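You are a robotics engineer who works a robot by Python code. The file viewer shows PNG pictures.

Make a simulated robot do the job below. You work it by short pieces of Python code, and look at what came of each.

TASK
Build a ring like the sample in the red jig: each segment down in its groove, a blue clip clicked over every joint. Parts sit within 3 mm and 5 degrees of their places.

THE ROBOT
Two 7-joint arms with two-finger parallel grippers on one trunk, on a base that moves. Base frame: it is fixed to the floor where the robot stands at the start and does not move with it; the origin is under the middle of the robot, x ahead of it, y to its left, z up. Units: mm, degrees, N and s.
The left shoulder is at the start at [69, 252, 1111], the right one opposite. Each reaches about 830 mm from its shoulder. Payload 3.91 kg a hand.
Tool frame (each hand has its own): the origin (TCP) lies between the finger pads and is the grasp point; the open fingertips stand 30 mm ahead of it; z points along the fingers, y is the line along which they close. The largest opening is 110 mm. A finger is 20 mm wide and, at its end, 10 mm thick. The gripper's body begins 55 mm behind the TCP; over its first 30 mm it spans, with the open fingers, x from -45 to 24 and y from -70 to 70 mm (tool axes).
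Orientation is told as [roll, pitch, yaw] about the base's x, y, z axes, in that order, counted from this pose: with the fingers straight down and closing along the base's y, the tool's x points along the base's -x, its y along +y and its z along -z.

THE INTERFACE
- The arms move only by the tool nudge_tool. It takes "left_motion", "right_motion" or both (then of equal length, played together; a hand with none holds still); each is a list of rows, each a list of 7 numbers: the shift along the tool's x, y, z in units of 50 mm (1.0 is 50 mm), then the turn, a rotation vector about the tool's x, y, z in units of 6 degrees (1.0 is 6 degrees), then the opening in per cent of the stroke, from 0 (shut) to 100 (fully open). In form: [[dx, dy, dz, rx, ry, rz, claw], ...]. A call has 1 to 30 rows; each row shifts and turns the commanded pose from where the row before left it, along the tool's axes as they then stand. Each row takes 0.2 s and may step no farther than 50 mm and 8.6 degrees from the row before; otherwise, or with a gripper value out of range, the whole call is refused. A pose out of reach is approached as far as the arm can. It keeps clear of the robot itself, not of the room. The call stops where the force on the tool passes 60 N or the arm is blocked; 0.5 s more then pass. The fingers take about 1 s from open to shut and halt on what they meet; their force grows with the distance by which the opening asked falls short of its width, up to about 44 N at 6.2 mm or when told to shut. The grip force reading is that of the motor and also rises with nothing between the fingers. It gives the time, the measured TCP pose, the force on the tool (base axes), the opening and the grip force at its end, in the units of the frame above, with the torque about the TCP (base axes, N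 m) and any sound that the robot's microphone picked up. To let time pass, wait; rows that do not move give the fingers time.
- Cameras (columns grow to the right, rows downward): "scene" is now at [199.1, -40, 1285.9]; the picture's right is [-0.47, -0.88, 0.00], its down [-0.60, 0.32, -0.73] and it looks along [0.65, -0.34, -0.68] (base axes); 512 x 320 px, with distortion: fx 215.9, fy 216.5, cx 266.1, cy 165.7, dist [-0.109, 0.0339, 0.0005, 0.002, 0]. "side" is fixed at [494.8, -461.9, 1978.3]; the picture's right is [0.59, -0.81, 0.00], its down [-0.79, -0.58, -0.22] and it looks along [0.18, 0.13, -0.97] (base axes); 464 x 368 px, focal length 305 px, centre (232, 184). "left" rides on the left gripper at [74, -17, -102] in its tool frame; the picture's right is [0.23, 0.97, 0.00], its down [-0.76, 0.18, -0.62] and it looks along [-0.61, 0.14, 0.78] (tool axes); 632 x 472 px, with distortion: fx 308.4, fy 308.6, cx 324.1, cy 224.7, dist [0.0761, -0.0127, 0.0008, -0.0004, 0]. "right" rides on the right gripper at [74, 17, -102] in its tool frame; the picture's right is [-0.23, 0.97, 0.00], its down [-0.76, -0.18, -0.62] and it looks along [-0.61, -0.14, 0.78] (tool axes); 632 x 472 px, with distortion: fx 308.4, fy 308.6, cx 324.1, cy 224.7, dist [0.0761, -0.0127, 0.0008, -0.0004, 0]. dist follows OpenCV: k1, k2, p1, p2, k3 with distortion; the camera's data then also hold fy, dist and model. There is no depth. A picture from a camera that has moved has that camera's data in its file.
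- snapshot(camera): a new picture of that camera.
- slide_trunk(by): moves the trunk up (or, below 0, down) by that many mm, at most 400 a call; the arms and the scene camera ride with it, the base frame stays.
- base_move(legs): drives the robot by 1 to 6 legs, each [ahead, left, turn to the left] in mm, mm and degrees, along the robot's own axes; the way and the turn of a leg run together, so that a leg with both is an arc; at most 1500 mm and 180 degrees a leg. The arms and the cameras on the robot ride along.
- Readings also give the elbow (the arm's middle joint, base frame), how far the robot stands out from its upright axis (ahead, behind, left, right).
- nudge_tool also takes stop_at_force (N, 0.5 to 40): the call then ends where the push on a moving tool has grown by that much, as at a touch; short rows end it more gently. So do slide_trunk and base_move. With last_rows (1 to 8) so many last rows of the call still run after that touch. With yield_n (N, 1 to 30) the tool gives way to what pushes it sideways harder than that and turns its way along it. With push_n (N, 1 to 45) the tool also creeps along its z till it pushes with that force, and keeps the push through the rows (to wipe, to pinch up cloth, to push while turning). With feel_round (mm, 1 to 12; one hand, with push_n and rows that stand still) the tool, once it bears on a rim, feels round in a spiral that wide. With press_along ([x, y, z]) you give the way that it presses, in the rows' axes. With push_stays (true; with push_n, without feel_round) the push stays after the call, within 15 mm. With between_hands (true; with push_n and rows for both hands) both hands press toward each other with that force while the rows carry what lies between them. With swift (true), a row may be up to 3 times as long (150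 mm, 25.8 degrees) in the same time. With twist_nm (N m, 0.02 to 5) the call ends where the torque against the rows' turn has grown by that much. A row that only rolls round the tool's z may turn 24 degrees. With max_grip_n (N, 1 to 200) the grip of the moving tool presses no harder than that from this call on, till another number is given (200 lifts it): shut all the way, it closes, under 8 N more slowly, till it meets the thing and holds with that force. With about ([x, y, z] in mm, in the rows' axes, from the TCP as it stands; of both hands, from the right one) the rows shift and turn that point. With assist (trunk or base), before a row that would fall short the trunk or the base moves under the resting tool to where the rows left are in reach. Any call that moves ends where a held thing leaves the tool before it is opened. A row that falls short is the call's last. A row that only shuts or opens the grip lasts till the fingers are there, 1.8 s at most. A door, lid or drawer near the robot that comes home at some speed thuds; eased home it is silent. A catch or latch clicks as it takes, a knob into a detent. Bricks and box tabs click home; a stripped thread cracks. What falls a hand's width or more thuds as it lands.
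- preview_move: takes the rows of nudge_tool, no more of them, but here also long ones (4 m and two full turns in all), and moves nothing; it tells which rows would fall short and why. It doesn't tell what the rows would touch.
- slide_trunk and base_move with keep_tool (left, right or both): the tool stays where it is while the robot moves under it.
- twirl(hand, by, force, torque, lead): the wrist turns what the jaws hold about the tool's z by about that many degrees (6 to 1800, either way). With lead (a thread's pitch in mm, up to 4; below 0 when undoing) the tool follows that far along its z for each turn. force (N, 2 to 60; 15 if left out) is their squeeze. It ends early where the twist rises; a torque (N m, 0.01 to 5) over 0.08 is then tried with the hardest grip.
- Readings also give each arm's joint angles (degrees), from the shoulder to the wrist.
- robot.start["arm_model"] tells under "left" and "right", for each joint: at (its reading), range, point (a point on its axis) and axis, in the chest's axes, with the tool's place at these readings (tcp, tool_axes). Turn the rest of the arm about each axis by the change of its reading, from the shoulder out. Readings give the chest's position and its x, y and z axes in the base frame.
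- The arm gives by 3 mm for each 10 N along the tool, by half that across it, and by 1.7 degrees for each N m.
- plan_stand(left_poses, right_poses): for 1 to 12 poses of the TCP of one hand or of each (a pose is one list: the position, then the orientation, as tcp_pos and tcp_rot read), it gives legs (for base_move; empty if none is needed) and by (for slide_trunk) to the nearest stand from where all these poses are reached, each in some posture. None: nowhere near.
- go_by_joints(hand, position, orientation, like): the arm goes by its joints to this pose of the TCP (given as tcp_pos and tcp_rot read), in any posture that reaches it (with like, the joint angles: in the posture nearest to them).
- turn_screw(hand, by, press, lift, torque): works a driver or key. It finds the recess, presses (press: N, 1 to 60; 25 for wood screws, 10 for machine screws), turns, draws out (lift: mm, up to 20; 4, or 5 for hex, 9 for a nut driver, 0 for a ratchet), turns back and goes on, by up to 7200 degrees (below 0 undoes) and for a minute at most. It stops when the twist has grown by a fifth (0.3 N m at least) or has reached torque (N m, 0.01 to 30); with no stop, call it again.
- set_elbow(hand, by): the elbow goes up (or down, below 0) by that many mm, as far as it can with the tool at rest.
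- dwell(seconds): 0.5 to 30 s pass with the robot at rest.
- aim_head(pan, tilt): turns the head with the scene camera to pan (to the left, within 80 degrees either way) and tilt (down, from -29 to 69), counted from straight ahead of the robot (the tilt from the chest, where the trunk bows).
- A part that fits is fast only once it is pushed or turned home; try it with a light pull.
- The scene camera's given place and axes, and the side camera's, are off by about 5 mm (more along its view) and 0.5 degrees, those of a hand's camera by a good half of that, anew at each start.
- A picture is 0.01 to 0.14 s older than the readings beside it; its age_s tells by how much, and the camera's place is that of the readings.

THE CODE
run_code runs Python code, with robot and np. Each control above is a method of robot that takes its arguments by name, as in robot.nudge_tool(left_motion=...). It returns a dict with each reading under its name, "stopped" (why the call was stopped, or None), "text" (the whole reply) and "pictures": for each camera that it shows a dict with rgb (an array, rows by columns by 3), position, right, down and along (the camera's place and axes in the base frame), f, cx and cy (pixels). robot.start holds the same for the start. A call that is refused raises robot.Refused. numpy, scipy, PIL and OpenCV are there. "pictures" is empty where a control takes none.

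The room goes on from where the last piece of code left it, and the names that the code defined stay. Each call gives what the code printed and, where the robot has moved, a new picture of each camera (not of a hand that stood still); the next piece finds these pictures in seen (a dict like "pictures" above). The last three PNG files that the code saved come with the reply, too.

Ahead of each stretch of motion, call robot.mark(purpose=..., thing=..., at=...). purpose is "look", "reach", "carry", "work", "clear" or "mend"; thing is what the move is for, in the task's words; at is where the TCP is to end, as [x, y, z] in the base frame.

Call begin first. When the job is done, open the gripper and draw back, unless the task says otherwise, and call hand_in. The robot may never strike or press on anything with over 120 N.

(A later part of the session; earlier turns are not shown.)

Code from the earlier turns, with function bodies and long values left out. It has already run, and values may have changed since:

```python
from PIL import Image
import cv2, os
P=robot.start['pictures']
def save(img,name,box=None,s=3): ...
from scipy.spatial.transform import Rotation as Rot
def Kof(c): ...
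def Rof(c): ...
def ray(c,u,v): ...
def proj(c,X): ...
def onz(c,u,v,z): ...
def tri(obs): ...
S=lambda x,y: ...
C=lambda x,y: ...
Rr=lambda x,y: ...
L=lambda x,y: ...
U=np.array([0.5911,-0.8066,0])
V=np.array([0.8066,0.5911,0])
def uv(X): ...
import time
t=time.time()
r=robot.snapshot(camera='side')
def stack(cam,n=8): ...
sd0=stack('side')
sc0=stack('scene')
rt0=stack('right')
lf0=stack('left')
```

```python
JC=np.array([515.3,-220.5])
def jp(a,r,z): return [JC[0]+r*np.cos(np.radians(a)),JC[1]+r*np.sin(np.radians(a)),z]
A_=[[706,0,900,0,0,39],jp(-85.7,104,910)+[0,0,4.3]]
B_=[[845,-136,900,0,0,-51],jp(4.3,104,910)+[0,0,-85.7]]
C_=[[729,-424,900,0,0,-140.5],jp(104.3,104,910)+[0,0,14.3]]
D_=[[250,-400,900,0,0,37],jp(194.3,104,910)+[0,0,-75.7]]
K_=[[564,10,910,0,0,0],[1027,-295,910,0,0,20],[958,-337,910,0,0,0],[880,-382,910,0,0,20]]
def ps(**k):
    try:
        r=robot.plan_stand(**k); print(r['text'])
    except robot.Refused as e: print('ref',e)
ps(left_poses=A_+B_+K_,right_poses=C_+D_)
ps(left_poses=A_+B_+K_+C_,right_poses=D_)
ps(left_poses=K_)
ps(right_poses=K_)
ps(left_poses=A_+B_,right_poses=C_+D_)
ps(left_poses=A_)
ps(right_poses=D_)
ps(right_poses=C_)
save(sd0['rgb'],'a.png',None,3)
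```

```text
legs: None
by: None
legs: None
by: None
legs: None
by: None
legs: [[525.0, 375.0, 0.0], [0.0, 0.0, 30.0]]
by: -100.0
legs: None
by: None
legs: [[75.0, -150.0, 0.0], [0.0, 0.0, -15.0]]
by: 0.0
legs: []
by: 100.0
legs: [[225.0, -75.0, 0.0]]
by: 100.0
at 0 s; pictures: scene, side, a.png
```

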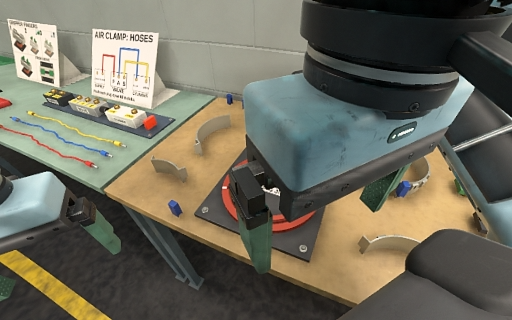

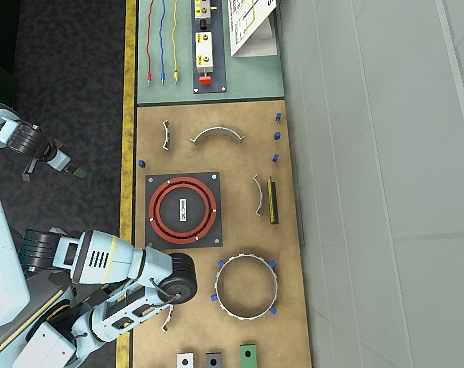

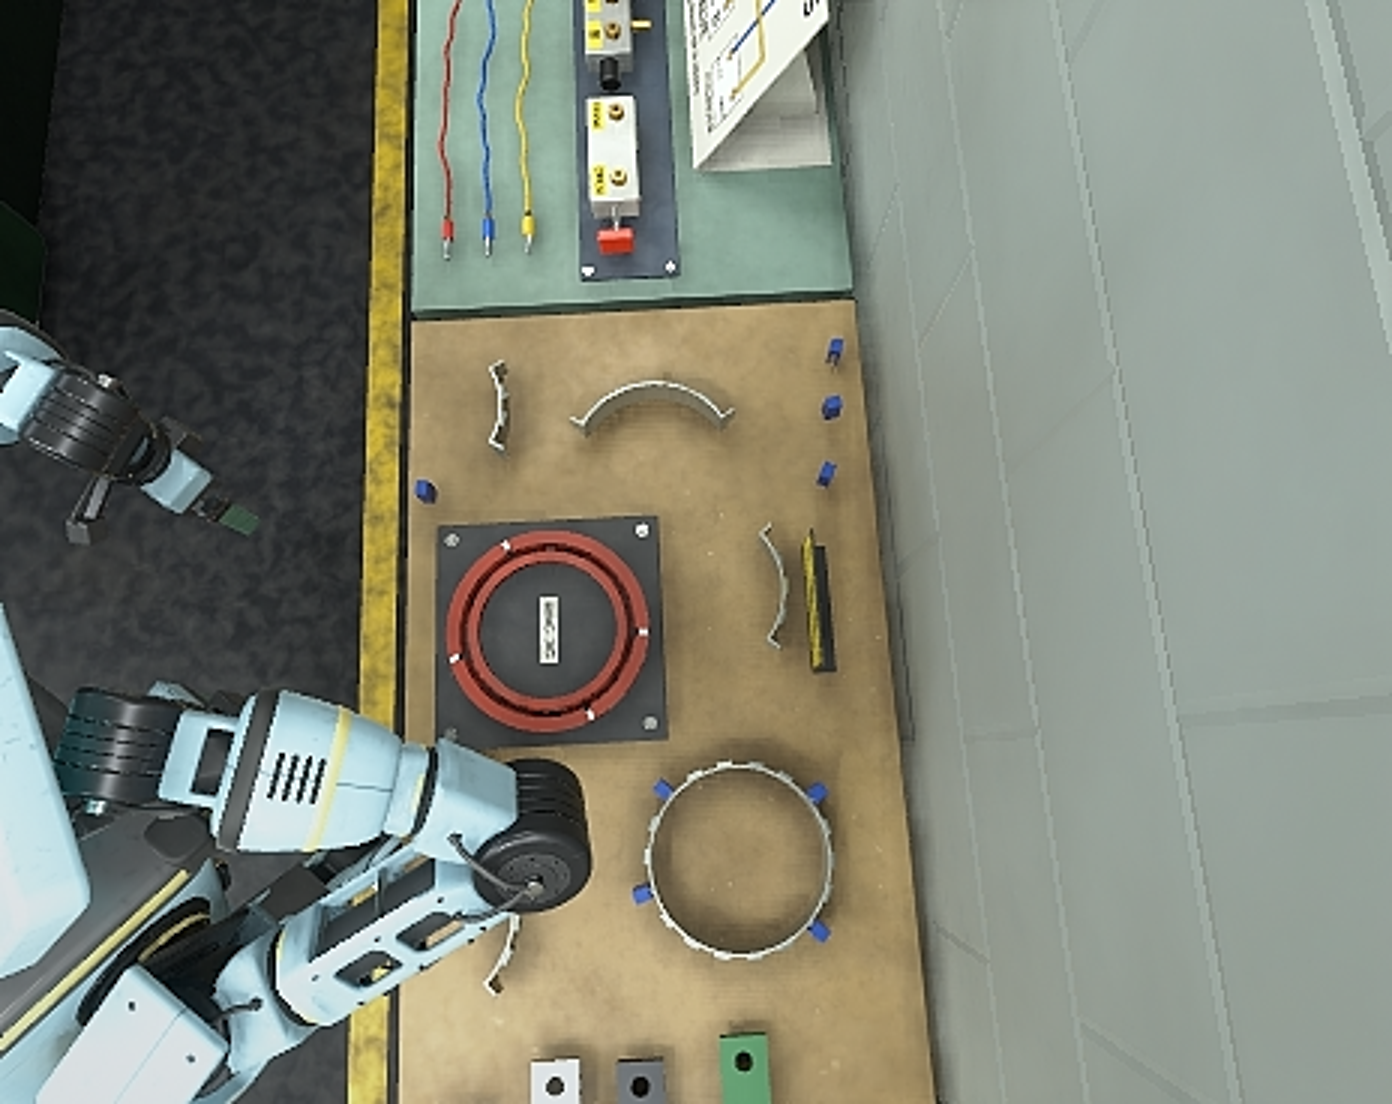

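```python
V=np.array([0.7738,0.6334,0]);U=np.array([0.6334,-0.7738,0])
for x in (650,690,710,730,750,780,820,860,900):
    print(x); ps(left_poses=[[x,252,1000,0,0,0]])
print('---')
for p in ([1027,-295,910,0,0,20],[958,-337,910,0,0,0],[880,-382,910,0,0,20],[1000,-600,950,0,0,0],[500,-700,950,0,0,0]):
    print(p);ps(left_poses=[p]);ps(right_poses=[p])
```

```text
650
legs: [[75.0, 0.0, 0.0]]
by: 0.0
690
legs: [[150.0, 0.0, 0.0]]
by: 0.0
710
legs: [[150.0, 0.0, 0.0]]
by: 0.0
730
legs: [[150.0, 0.0, 0.0]]
by: 0.0
750
legs: [[225.0, 0.0, 0.0]]
by: 0.0
780
legs: [[225.0, 0.0, 0.0]]
by: 0.0
820
legs: [[300.0, 75.0, 0.0]]
by: 0.0
860
legs: [[300.0, 75.0, 0.0]]
by: 0.0
900
legs: [[375.0, 150.0, 0.0]]
by: 0.0
---
[1027, -295, 910, 0, 0, 20]
legs: [[375.0, 0.0, 0.0], [0.0, 0.0, -60.0]]
by: 0.0
legs: [[375.0, 150.0, 0.0], [0.0, 0.0, 30.0]]
by: 0.0
[958, -337, 910, 0, 0, 0]
legs: [[375.0, -75.0, 0.0], [0.0, 0.0, -60.0]]
by: 100.0
legs: [[375.0, 150.0, 0.0], [0.0, 0.0, 15.0]]
by: 0.0
[880, -382, 910, 0, 0, 20]
legs: [[375.0, 0.0, 0.0], [0.0, 0.0, -60.0]]
by: 0.0
legs: [[300.0, 75.0, 0.0], [0.0, 0.0, 15.0]]
by: 0.0
[1000, -600, 950, 0, 0, 0]
legs: None
by: None
legs: None
by: None
[500, -700, 950, 0, 0, 0]
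legs: [[75.0, -150.0, 0.0], [0.0, 0.0, -90.0]]
by: 0.0
legs: [[75.0, -75.0, 0.0]]
by: 0.0
at 0 s; pictures: scene, side
```

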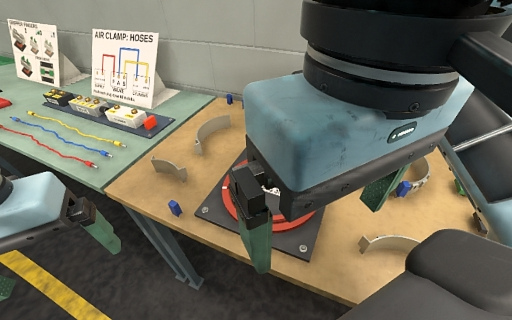

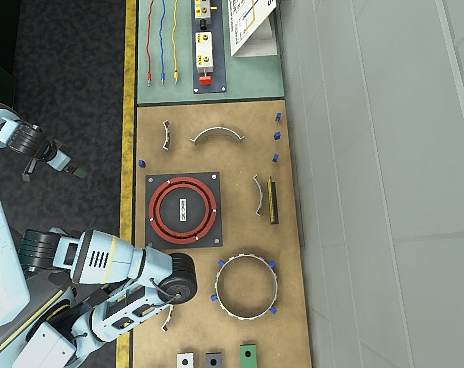

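```python
R0=np.diag([-1.,1,-1])
def Rm(rpy): return Rot.from_euler('xyz',rpy,degrees=True).as_matrix()@R0
def rpy(R): return Rot.from_matrix(R@R0.T).as_euler('xyz',degrees=True)
last=robot.start
def pose(h,r=None):
    r=r or last; return np.array(r[h+'_tcp_pos'],float),Rm(r[h+'_tcp_rot'])
def rows_from(p,R,seq):
    out=[]
    for q,Q,g in seq:
        d=R.T@(np.array(q)-p)/50; w=Rot.from_matrix(R.T@Q).as_rotvec(degrees=True)/6
        out.append([*map(float,d),*map(float,w),float(np.clip(g/110*100,0,100))]); p=np.array(q,float);R=Q
    return out
def prev(h,wps):
    p,R=pose(h); y=last[h+'_tcp_rot'][2]; seq=[];q=p
    for w in wps:
        n=max(1,int(np.ceil(abs(w[3]-y)/120)))
        for i in range(1,n+1): seq.append((q+(np.array(w[:3])-q)*i/n,Rm([0,0,y+(w[3]-y)*i/n]),110))
        q=np.array(w[:3],float);y=w[3]
    try: return robot.preview_move(**{h+'_motion':rows_from(p,R,seq)})
    except robot.Refused as e: return {'text':'ref '+str(e)}
def rel(st,w):
    u,v,hd=st; o=u*U+v*V; c,s=np.cos(np.radians(hd)),np.sin(np.radians(hd)); d=np.array(w[:3])-o
    return [c*d[0]+s*d[1],-s*d[0]+c*d[1],w[2],w[3]-hd]
Aw=[[706,0,900,39],jp(-85.7,104,910)+[4.3]]
Aw2=[[706,0,900,-141],jp(-85.7,104,910)+[-175.7]]
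Bw=[[845,-136,900,-51],jp(4.3,104,910)+[-85.7]]
Cw=[[729,-424,900,-140.5],jp(104.3,104,910)+[14.3]]
Dw=[[250,-400,900,37],jp(194.3,104,910)+[-75.7]]
for st in [(120,260,-50.7),(170,260,-50.7)]:
    for n,h,w in [('A','left',Aw),('A2','left',Aw2),('B','left',Bw),('C','left',Cw),('C','right',Cw),('D','right',Dw)]:
        ww=[rel(st,x) for x in w]; print(st,n,h,np.round(ww).tolist(),prev(h,ww)['text'].replace('\n',' | '))
```

```text
(120, 260, -50.7) A left [[327.0, 286.0, 900.0, 90.0], [462.0, -61.0, 910.0, 55.0]] every row is in reach
(120, 260, -50.7) A2 left [[327.0, 286.0, 900.0, -90.0], [462.0, -61.0, 910.0, -125.0]] every row is in reach
(120, 260, -50.7) B left [[520.0, 308.0, 900.0, -0.0], [437.0, 84.0, 910.0, -35.0]] every row is in reach
(120, 260, -50.7) C left [[670.0, 36.0, 900.0, -90.0], [283.0, 43.0, 910.0, 65.0]] every row is in reach
(120, 260, -50.7) C right [[670.0, 36.0, 900.0, -90.0], [283.0, 43.0, 910.0, 65.0]] right hand would fall short: row 1, 2, 3 (row 1: the arm is stretched; short by 31.0 mm and 6.0 degrees; another posture of the arm reaches the last pose; with assist the robot looks for a place from which the rows are in reach)
(120, 260, -50.7) D right [[348.0, -320.0, 900.0, 88.0], [333.0, -95.0, 910.0, -25.0]] right hand would fall short: row 1, 2 (row 1: joint 4, 6, 7 at its end (1 is at the shoulder); short by 77.0 mm and 21.0 degrees; another posture of the arm reaches the last pose; with assist the robot looks for a place from which the rows are in reach)
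(170, 260, -50.7) A left [[277.0, 286.0, 900.0, 90.0], [412.0, -61.0, 910.0, 55.0]] left hand would fall short: row 1, 2 (row 1: joint 4 at its end (1 is at the shoulder); short by 82.0 mm and 29.0 degrees; another posture of the arm reaches the last pose; with assist the robot looks for a place from which the rows are in reach)
(170, 260, -50.7) A2 left [[277.0, 286.0, 900.0, -90.0], [412.0, -61.0, 910.0, -125.0]] left hand would fall short: row 1, 2 (row 1: joint 4 at its end (1 is at the shoulder); short by 82.0 mm and 30.0 degrees; another posture of the arm reaches the last pose; with assist the robot looks for a place from which the rows are in reach)
(170, 260, -50.7) B left [[470.0, 308.0, 900.0, -0.0], [387.0, 84.0, 910.0, -35.0]] every row is in reach
(170, 260, -50.7) C left [[620.0, 36.0, 900.0, -90.0], [233.0, 43.0, 910.0, 65.0]] left hand would fall short: row 3 (row 3: joint 1, 7 at its end (1 is at the shoulder); short by 16.0 mm and 6.0 degrees; another posture of the arm reaches the last pose; with assist the robot looks for a place from which the rows are in reach)
(170, 260, -50.7) C right [[620.0, 36.0, 900.0, -90.0], [233.0, 43.0, 910.0, 65.0]] right hand would fall short: row 2, 3 (row 2: the arm would meet the other arm; short by 21.0 mm and 9.0 degrees; another posture of the arm reaches the last pose; with assist the robot looks for a place from which the rows are in reach)
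(170, 260, -50.7) D right [[298.0, -320.0, 900.0, 88.0], [283.0, -95.0, 910.0, -25.0]] right hand would fall short: row 1, 2 (row 1: joint 4 at its end (1 is at the shoulder); short by 198.0 mm and 56.0 degrees; another posture of the arm reaches the last pose; with assist the robot looks for a place from which the rows are in reach)
at 0 s; pictures: scene, side
```

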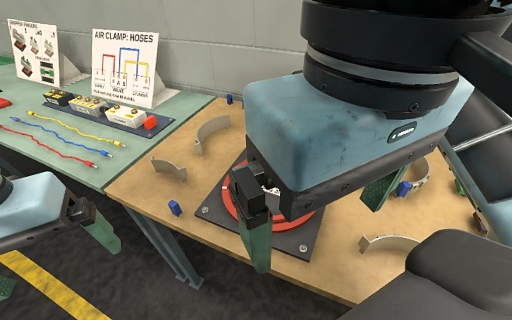

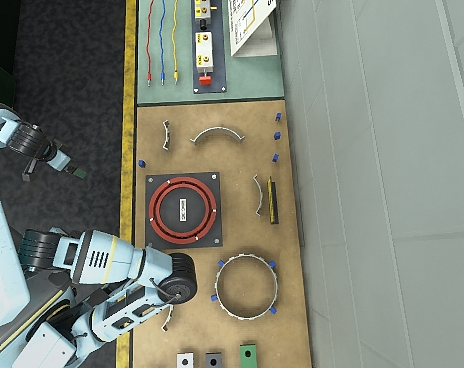

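```python
AM=robot.start['arm_model']
def fk(h,q):
    m=AM[h]; T=np.eye(4); pts=[]
    for i in range(7):
        a=np.array(m['axis'][i]);p=np.array(m['point'][i]); R=Rot.from_rotvec(a*np.radians(q[i]-m['at'][i])).as_matrix()
        pts.append(T[:3,:3]@p+T[:3,3])
        Ti=np.eye(4);Ti[:3,:3]=R;Ti[:3,3]=p-R@p; T=T@Ti
    return pts,T[:3,:3]@np.array(m['tcp'])+T[:3,3],T[:3,:3]@np.array(m['tool_axes']).T
for e in (2,15,25,40,60,130,144):
    q=list(AM['left']['at']);q[3]=e; pts,_,_=fk('left',q); print(e,np.linalg.norm(pts[5]-pts[1]))
def full(w,up=60): 
    a,b=w; return [[a[0],a[1],a[2]+up,a[3]],a,[a[0],a[1],a[2]+up,a[3]],[b[0],b[1],b[2]+up,b[3]],b]
J={i+1:a for i,a in enumerate([64.3,144.3,244.3,304.3])}
K1w=[[564,10,910,-20],jp(144.3,115,930)+[-35.7]]
for st in [(80,270,-35.7),(90,280,-35.7),(80,290,-30.7),(120,300,-50.7)]:
    for n,h,w in [('A','left',Aw),('A2','left',Aw2),('B','left',Bw),('C','left',Cw),('C','right',Cw),('D','right',Dw),('K1','left',K1w)]:
        ww=[rel(st,x) for x in full(w)]; print(st,n,h,np.round([ww[1],ww[4]]).tolist(),prev(h,ww)['text'].replace('\n',' | ')[:150])
```

```text
2 641.0393030870376
15 642.4498008877044
25 637.9199731015226
40 622.0572802579983
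60 584.452623230894
130 325.66545643613256
144 255.96199799569098
(80, 270, -35.7) A left [[426.0, 172.0, 900.0, 75.0], [467.0, -198.0, 910.0, 40.0]] left hand would fall short: row 4, 5 (row 4: the arm would meet the robot's body; short by 55.0 mm and 5.0 degrees; no clear posture reaches the last 
(80, 270, -35.7) A2 left [[426.0, 172.0, 900.0, -105.0], [467.0, -198.0, 910.0, -140.0]] left hand would fall short: row 4, 5 (row 4: the arm would meet the robot's body; short by 45.0 mm and 4.0 degrees; no clear posture reaches the last 
(80, 270, -35.7) B left [[618.0, 143.0, 900.0, -15.0], [480.0, -52.0, 910.0, -50.0]] every row is in reach
(80, 270, -35.7) C left [[692.0, -159.0, 900.0, -105.0], [320.0, -52.0, 910.0, 50.0]] left hand would fall short: row 1, 2, 3, 4 (row 1: the arm would meet the robot's body; short by 129.0 mm and 32.0 degrees; another posture of the arm
(80, 270, -35.7) C right [[692.0, -159.0, 900.0, -105.0], [320.0, -52.0, 910.0, 50.0]] every row is in reach
(80, 270, -35.7) D right [[289.0, -419.0, 900.0, 73.0], [333.0, -198.0, 910.0, -40.0]] right hand would fall short: row 1, 2, 3, 4 (row 1: joint 4 at its end (1 is at the shoulder); short by 199.0 mm and 42.0 degrees; another posture of 
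(80, 270, -35.7) K1 left [[305.0, 97.0, 910.0, 16.0], [285.0, -118.0, 930.0, 0.0]] left hand would fall short: row 4, 5 (row 4: the arm would meet the other arm; short by 94.0 mm and 6.0 degrees; the last pose is in reach with the tr
(90, 280, -35.7) A left [[414.0, 165.0, 900.0, 75.0], [455.0, -205.0, 910.0, 40.0]] left hand would fall short: row 4, 5 (row 4: the arm would meet the robot's body; short by 59.0 mm and 5.0 degrees; no clear posture reaches the last 
(90, 280, -35.7) A2 left [[414.0, 165.0, 900.0, -105.0], [455.0, -205.0, 910.0, -140.0]] left hand would fall short: row 4, 5 (row 4: the arm would meet the robot's body; short by 50.0 mm and 4.0 degrees; no clear posture reaches the last 
(90, 280, -35.7) B left [[606.0, 135.0, 900.0, -15.0], [467.0, -59.0, 910.0, -50.0]] every row is in reach
(90, 280, -35.7) C left [[680.0, -166.0, 900.0, -105.0], [308.0, -59.0, 910.0, 50.0]] left hand would fall short: row 1, 2, 3, 4, 5, 6 (row 1: the arm would meet the robot's body; short by 126.0 mm and 31.0 degrees; the last pose is in 
(90, 280, -35.7) C right [[680.0, -166.0, 900.0, -105.0], [308.0, -59.0, 910.0, 50.0]] every row is in reach
(90, 280, -35.7) D right [[277.0, -426.0, 900.0, 73.0], [321.0, -205.0, 910.0, -40.0]] right hand would fall short: row 1, 2, 3, 4 (row 1: joint 4 at its end (1 is at the shoulder); short by 218.0 mm and 45.0 degrees; another posture of 
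(90, 280, -35.7) K1 left [[293.0, 90.0, 910.0, 16.0], [273.0, -126.0, 930.0, 0.0]] left hand would fall short: row 4, 5 (row 4: the arm would meet the other arm; short by 104.0 mm and 7.0 degrees; the last pose is in reach with the t
(80, 290, -30.7) A left [[433.0, 115.0, 900.0, 70.0], [441.0, -257.0, 910.0, 35.0]] left hand would fall short: row 4, 5 (row 4: the arm would meet the robot's body; short by 94.0 mm and 8.0 degrees; no clear posture reaches the last 
(80, 290, -30.7) A2 left [[433.0, 115.0, 900.0, -110.0], [441.0, -257.0, 910.0, -145.0]] left hand would fall short: row 4, 5 (row 4: the arm would meet the robot's body; short by 97.0 mm and 9.0 degrees; no clear posture reaches the last 
(80, 290, -30.7) B left [[622.0, 69.0, 900.0, -20.0], [467.0, -112.0, 910.0, -55.0]] every row is in reach
(80, 290, -30.7) C left [[669.0, -238.0, 900.0, -110.0], [308.0, -98.0, 910.0, 45.0]] left hand would fall short: row 1, 2, 3, 4, 5, 6 (row 1: the arm would meet the robot's body; short by 176.0 mm and 42.0 degrees; the last pose is in 
(80, 290, -30.7) C right [[669.0, -238.0, 900.0, -110.0], [308.0, -98.0, 910.0, 45.0]] every row is in reach
(80, 290, -30.7) D right [[245.0, -461.0, 900.0, 68.0], [308.0, -245.0, 910.0, -45.0]] right hand would fall short: row 1, 2, 3, 4, 5 (row 1: joint 4 at its end (1 is at the shoulder); short by 259.0 mm and 46.0 degrees; the last pose is
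(80, 290, -30.7) K1 left [[306.0, 51.0, 910.0, 11.0], [267.0, -162.0, 930.0, -5.0]] left hand would fall short: row 4, 5 (row 4: the arm would meet the other arm; short by 140.0 mm and 10.0 degrees; the last pose is in reach with the 
(120, 300, -50.7) A left [[327.0, 246.0, 900.0, 90.0], [462.0, -101.0, 910.0, 55.0]] every row is in reach
(120, 300, -50.7) A2 left [[327.0, 246.0, 900.0, -90.0], [462.0, -101.0, 910.0, -125.0]] every row is in reach
(120, 300, -50.7) B left [[520.0, 268.0, 900.0, -0.0], [437.0, 44.0, 910.0, -35.0]] every row is in reach
(120, 300, -50.7) C left [[670.0, -4.0, 900.0, -90.0], [283.0, 3.0, 910.0, 65.0]] left hand would fall short: row 1, 2, 3 (row 1: the arm is stretched; short by 14.0 mm and 4.0 degrees; another posture of the arm reaches the last po
(120, 300, -50.7) C right [[670.0, -4.0, 900.0, -90.0], [283.0, 3.0, 910.0, 65.0]] right hand would fall short: row 1, 2, 3 (row 1: the arm is stretched; short by 11.0 mm and 2.0 degrees; another posture of the arm reaches the last p
(120, 300, -50.7) D right [[348.0, -360.0, 900.0, 88.0], [333.0, -135.0, 910.0, -25.0]] right hand would fall short: row 1, 2, 3, 4 (row 1: joint 6, 7 at its end (1 is at the shoulder); short by 82.0 mm and 24.0 degrees; another posture o
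(120, 300, -50.7) K1 left [[230.0, 143.0, 910.0, 31.0], [266.0, -71.0, 930.0, 15.0]] left hand would fall short: row 1, 2, 3, 4, 5 (row 1: joint 4 at its end (1 is at the shoulder); short by 64.0 mm and 10.0 degrees; the last pose is i
at 0 s; pictures: scene, side
```

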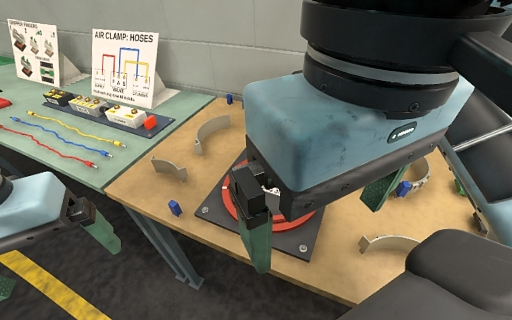

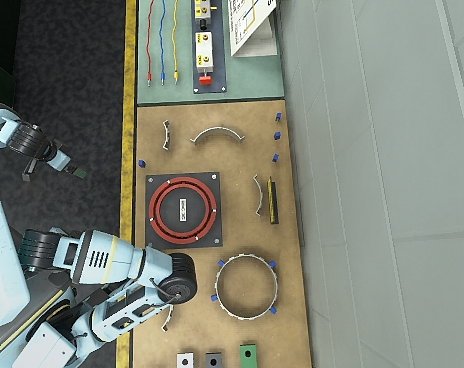

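```python
for st in [(125,240,-50.7),(135,240,-50.7)]:
    for n,h,w in [('A','left',Aw),('A2','left',Aw2),('B','left',Bw),('C','left',Cw)]:
        ww=[rel(st,x) for x in full(w,80)]; print(st,n,h,np.round([ww[1],ww[4]]).tolist(),prev(h,ww)['text'].replace('\n',' | ')[:150])
    for off in (0,-180):
        ww=[rel(st,x[:3]+[x[3]+off]) for x in full(Dw,80)]
        ww=[[400,-200,1080,ww[0][3]/2]]+ww
        print(st,'D',np.round([ww[2],ww[5]]).tolist(),prev('right',ww)['text'][:200])
```

```text
(125, 240, -50.7) A left [[322.0, 306.0, 900.0, 90.0], [457.0, -41.0, 910.0, 55.0]] every row is in reach
(125, 240, -50.7) A2 left [[322.0, 306.0, 900.0, -90.0], [457.0, -41.0, 910.0, -125.0]] every row is in reach
(125, 240, -50.7) B left [[515.0, 328.0, 900.0, -0.0], [432.0, 104.0, 910.0, -35.0]] every row is in reach
(125, 240, -50.7) C left [[665.0, 56.0, 900.0, -90.0], [278.0, 63.0, 910.0, 65.0]] every row is in reach
(125, 240, -50.7) D [[343.0, -300.0, 900.0, 88.0], [328.0, -75.0, 910.0, -25.0]] right hand would fall short: row 2, 3, 4, 5 (row 2: joint 6, 7 at its end (1 is at the shoulder); short by 67.0 mm and 20.0 degrees; another posture of the arm reaches the last pose; with assist the r
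(125, 240, -50.7) D [[343.0, -300.0, 900.0, -92.0], [328.0, -75.0, 910.0, -205.0]] every row is in reach
(135, 240, -50.7) A left [[312.0, 306.0, 900.0, 90.0], [447.0, -41.0, 910.0, 55.0]] left hand would fall short: row 2, 3 (row 2: joint 4 at its end (1 is at the shoulder); short by 70.0 mm and 0.0 degrees; another posture of the arm r
(135, 240, -50.7) A2 left [[312.0, 306.0, 900.0, -90.0], [447.0, -41.0, 910.0, -125.0]] left hand would fall short: row 2, 3 (row 2: joint 4 at its end (1 is at the shoulder); short by 70.0 mm and 0.0 degrees; another posture of the arm r
(135, 240, -50.7) B left [[505.0, 328.0, 900.0, -0.0], [422.0, 104.0, 910.0, -35.0]] every row is in reach
(135, 240, -50.7) C left [[655.0, 56.0, 900.0, -90.0], [268.0, 63.0, 910.0, 65.0]] every row is in reach
(135, 240, -50.7) D [[333.0, -300.0, 900.0, 88.0], [318.0, -75.0, 910.0, -25.0]] right hand would fall short: row 2, 3, 4, 5 (row 2: joint 6, 7 at its end (1 is at the shoulder); short by 67.0 mm and 19.0 degrees; another posture of the arm reaches the last pose; with assist the r
(135, 240, -50.7) D [[333.0, -300.0, 900.0, -92.0], [318.0, -75.0, 910.0, -205.0]] every row is in reach
at 0 s; pictures: scene, side
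```

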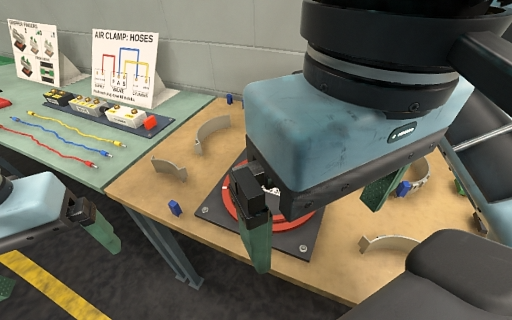

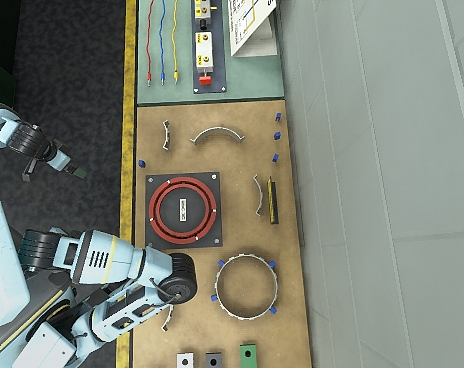

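```python
def leg_to(u,v,hd):
    x,y,h=last['robot x, y, heading']; o=u*U+v*V; c,s=np.cos(np.radians(h)),np.sin(np.radians(h))
    d=np.array([[c,s],[-s,c]])@(o[:2]-[x,y]); th=np.radians(hd-h)
    if abs(th)>1e-4:
        M=np.array([[np.sin(th),-(1-np.cos(th))],[1-np.cos(th),np.sin(th)]])/th; d=np.linalg.solve(M,d)
    return [float(d[0]),float(d[1]),float(hd-h)]
lg=leg_to(117,212,-50.7);print(lg)
robot.mark(purpose='reach',thing='ring segments',at=[float(x) for x in (525*U+351*V+[0,0,1043])])
last=robot.base_move(legs=[lg]); print(last['text'])
last=robot.aim_head(pan=12,tilt=50); print(last['text'])
```

```text
[205.15563332711966, 145.16099357220511, -50.7]
time_s: 2.8
left_tcp_pos: [606.0, -187.4, 1041.0]
left_tcp_rot: [0.1, 0.0, -51.0]
left_contact_force: [0.5, 0.5, 0.9]
left_ft_torque: [0.03, 0.0, -0.02]
left_width: 110.1
left_grip_force: 0.0
left_joint angles: [143.1, 38.6, -95.5, 118.9, 111.1, -89.5, 79.3]
left_elbow: [783.7, 64.5, 1224.4]
right_tcp_pos: [305.6, -250.3, 1144.7]
right_tcp_rot: [0.0, -0.1, -51.1]
right_contact_force: [0.7, 0.6, -0.1]
right_ft_torque: [0.0, 0.03, 0.03]
right_width: 109.9
right_grip_force: 0.1
right_joint angles: [129.4, 27.6, -49.5, 130.9, -50.0, 115.2, -63.9]
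right_elbow: [168.8, -485.1, 1183.6]
trunk travel left (down, up): [-376.0, 139.0]
robot x, y, heading: [240.9, 43.9, -51.3]
stands out: [454.0, 299.0, 501.0, 461.0]
chest position: [272.4, 1.9, 1121.4]
chest axes: [[0.5503, -0.681, -0.4832], [0.7779, 0.6284, 0.0002], [0.3035, -0.376, 0.8755]]
head pan, tilt: [-27.9, 43.1]
time_s: 3.9
left_tcp_pos: [606.7, -188.5, 1040.3]
left_tcp_rot: [0.1, 0.0, -51.0]
left_contact_force: [0.6, 0.4, 0.5]
left_ft_torque: [0.0, -0.01, -0.02]
left_width: 110.1
left_grip_force: 0.1
left_joint angles: [143.1, 38.7, -95.5, 118.9, 111.1, -89.5, 79.3]
left_elbow: [783.7, 64.5, 1224.4]
right_tcp_pos: [306.1, -250.4, 1144.7]
right_tcp_rot: [0.0, -0.1, -51.1]
right_contact_force: [0.3, 0.0, -0.1]
right_ft_torque: [0.03, 0.03, -0.02]
right_width: 109.9
right_grip_force: 0.0
right_joint angles: [129.4, 27.5, -49.5, 130.9, -50.0, 115.2, -63.9]
right_elbow: [168.8, -485.1, 1183.6]
trunk travel left (down, up): [-376.0, 139.0]
robot x, y, heading: [241.2, 43.9, -51.3]
stands out: [454.0, 299.0, 502.0, 461.0]
chest position: [272.4, 0.9, 1120.9]
chest axes: [[0.5499, -0.6812, -0.4834], [0.7781, 0.6281, 0.0], [0.3036, -0.3761, 0.8754]]
head pan, tilt: [-19.7, 44.5]
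cut short: leg 1
at 4 s; pictures: scene, right, left, side
```

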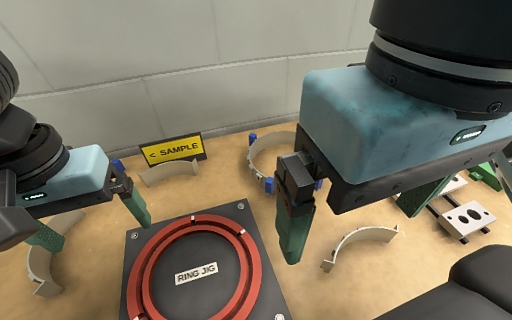

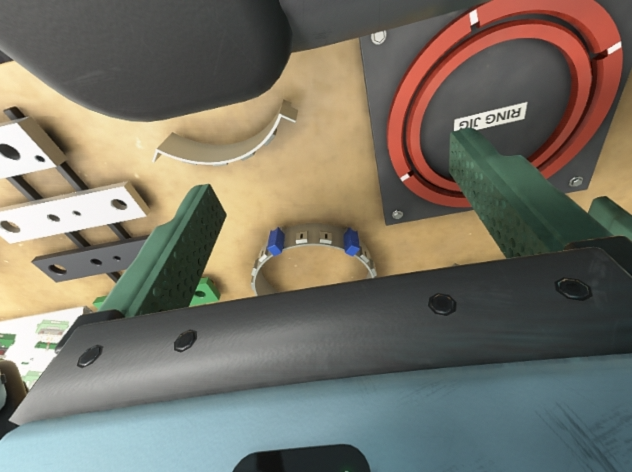

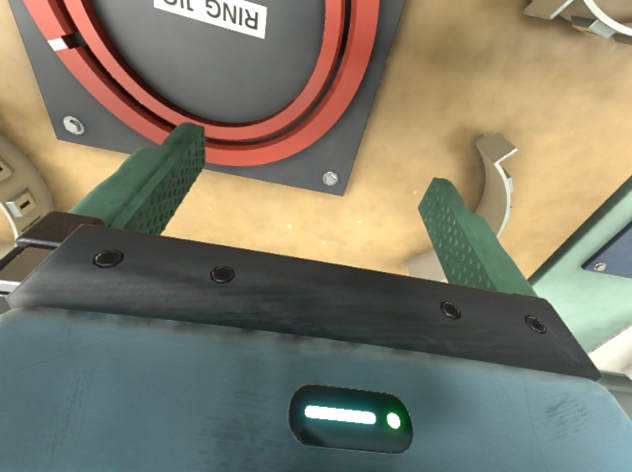

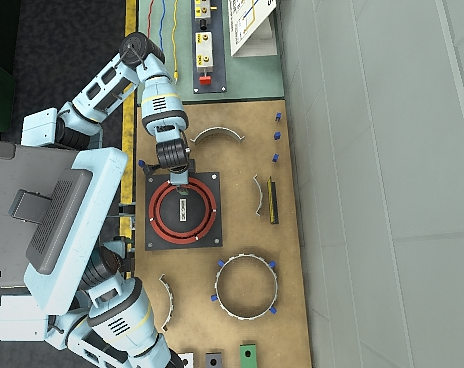

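```python
DB=[]
def grab(cam,n=4,tag=''):
    c=stack(cam,n); c['cam']=cam; c['tag']=tag
    if cam in('left','right'): c['tcp'],c['Rt']=pose(cam); c['w']=last[cam+'_width']
    DB.append(c); return c
for c,cam in ((sd0,'side'),(sc0,'scene'),(rt0,'right'),(lf0,'left')):
    c['cam']=cam;c['tag']='start'
    if cam in('left','right'): c['tcp'],c['Rt']=pose(cam,robot.start); c['w']=110
    DB.append(c)
sd1,sc1,rt1,lf1=[grab(k,4,'stand1') for k in('side','scene','right','left')]
for c in (rt0,rt1,lf0,lf1):
    print(c['cam'],c['position'],c['Rt'].T@(c['position']-c['tcp']),(Rof(c)@c['Rt']).round(4).tolist())
def rect(c,ctr,z,half=160,s=3):
    n=int(2*half*s); g=(np.arange(n)+.5)/s-half
    X=np.stack([ctr[0]+g[None,:]+0*g[:,None],ctr[1]-g[:,None]+0*g[None,:],np.full((n,n),float(z))],-1).reshape(-1,3)
    p=proj(c,X).reshape(n,n,2).astype(np.float32)
    return cv2.remap(c['rgb'],p[...,0],p[...,1],cv2.INTER_CUBIC)
def proj(c,X):
    X=np.atleast_2d(np.array(X,float)); Xc=(X-c['position'])@Rof(c).T
    zz=np.where(Xc[:,2]>1,Xc[:,2],1e-3); x=np.clip(Xc[:,0]/zz,-2,2);y=np.clip(Xc[:,1]/zz,-2,2)
    d=c.get('dist',None)
    if d is not None:
        r2=x*x+y*y; k=1+d[0]*r2+d[1]*r2*r2
        x,y=x*k+2*d[2]*x*y+d[3]*(r2+2*x*x),y*k+d[2]*(r2+2*y*y)+2*d[3]*x*y
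    return np.stack([c['f']*x+c['cx'],c.get('fy',c['f'])*y+c['cy']],1)
ims=[rect(c,JC,872,160,2) for c in (sd0,sc1,rt0,rt1,lf0,lf1)]
Image.fromarray(np.vstack([np.hstack(ims[:3]),np.hstack(ims[3:])])).save('a.png')
save(lf1['rgb'],'b.png',(400,0,632,290),5)
save(rt1['rgb'],'c.png',(140,85,390,305),6)
```

```text
right [ 192.5 -116.5 1246.8] [  74.8   16.7 -103.4] [[-0.2253, 0.9743, 0.0004], [-0.7615, -0.1759, -0.6238], [-0.6077, -0.1409, 0.7816]]
right [ 272.5 -181.3 1247.4] [  74.7    17.24 -102.83] [[-0.2272, 0.9739, 0.0003], [-0.7617, -0.1776, -0.6231], [-0.6067, -0.1418, 0.7822]]
left [ 334.9  121.6 1142.6] [  73.6  -17.3 -100. ] [[0.23, 0.9732, 0.0011], [-0.7606, 0.1805, -0.6237], [-0.6072, 0.1426, 0.7816]]
left [ 545.5 -142.3 1143.5] [  74.42  -18.31 -103.23] [[0.228, 0.9736, 0.0026], [-0.761, 0.1798, -0.6233], [-0.6073, 0.14, 0.7819]]
at 4 s; pictures: a.png, b.png, c.png
```

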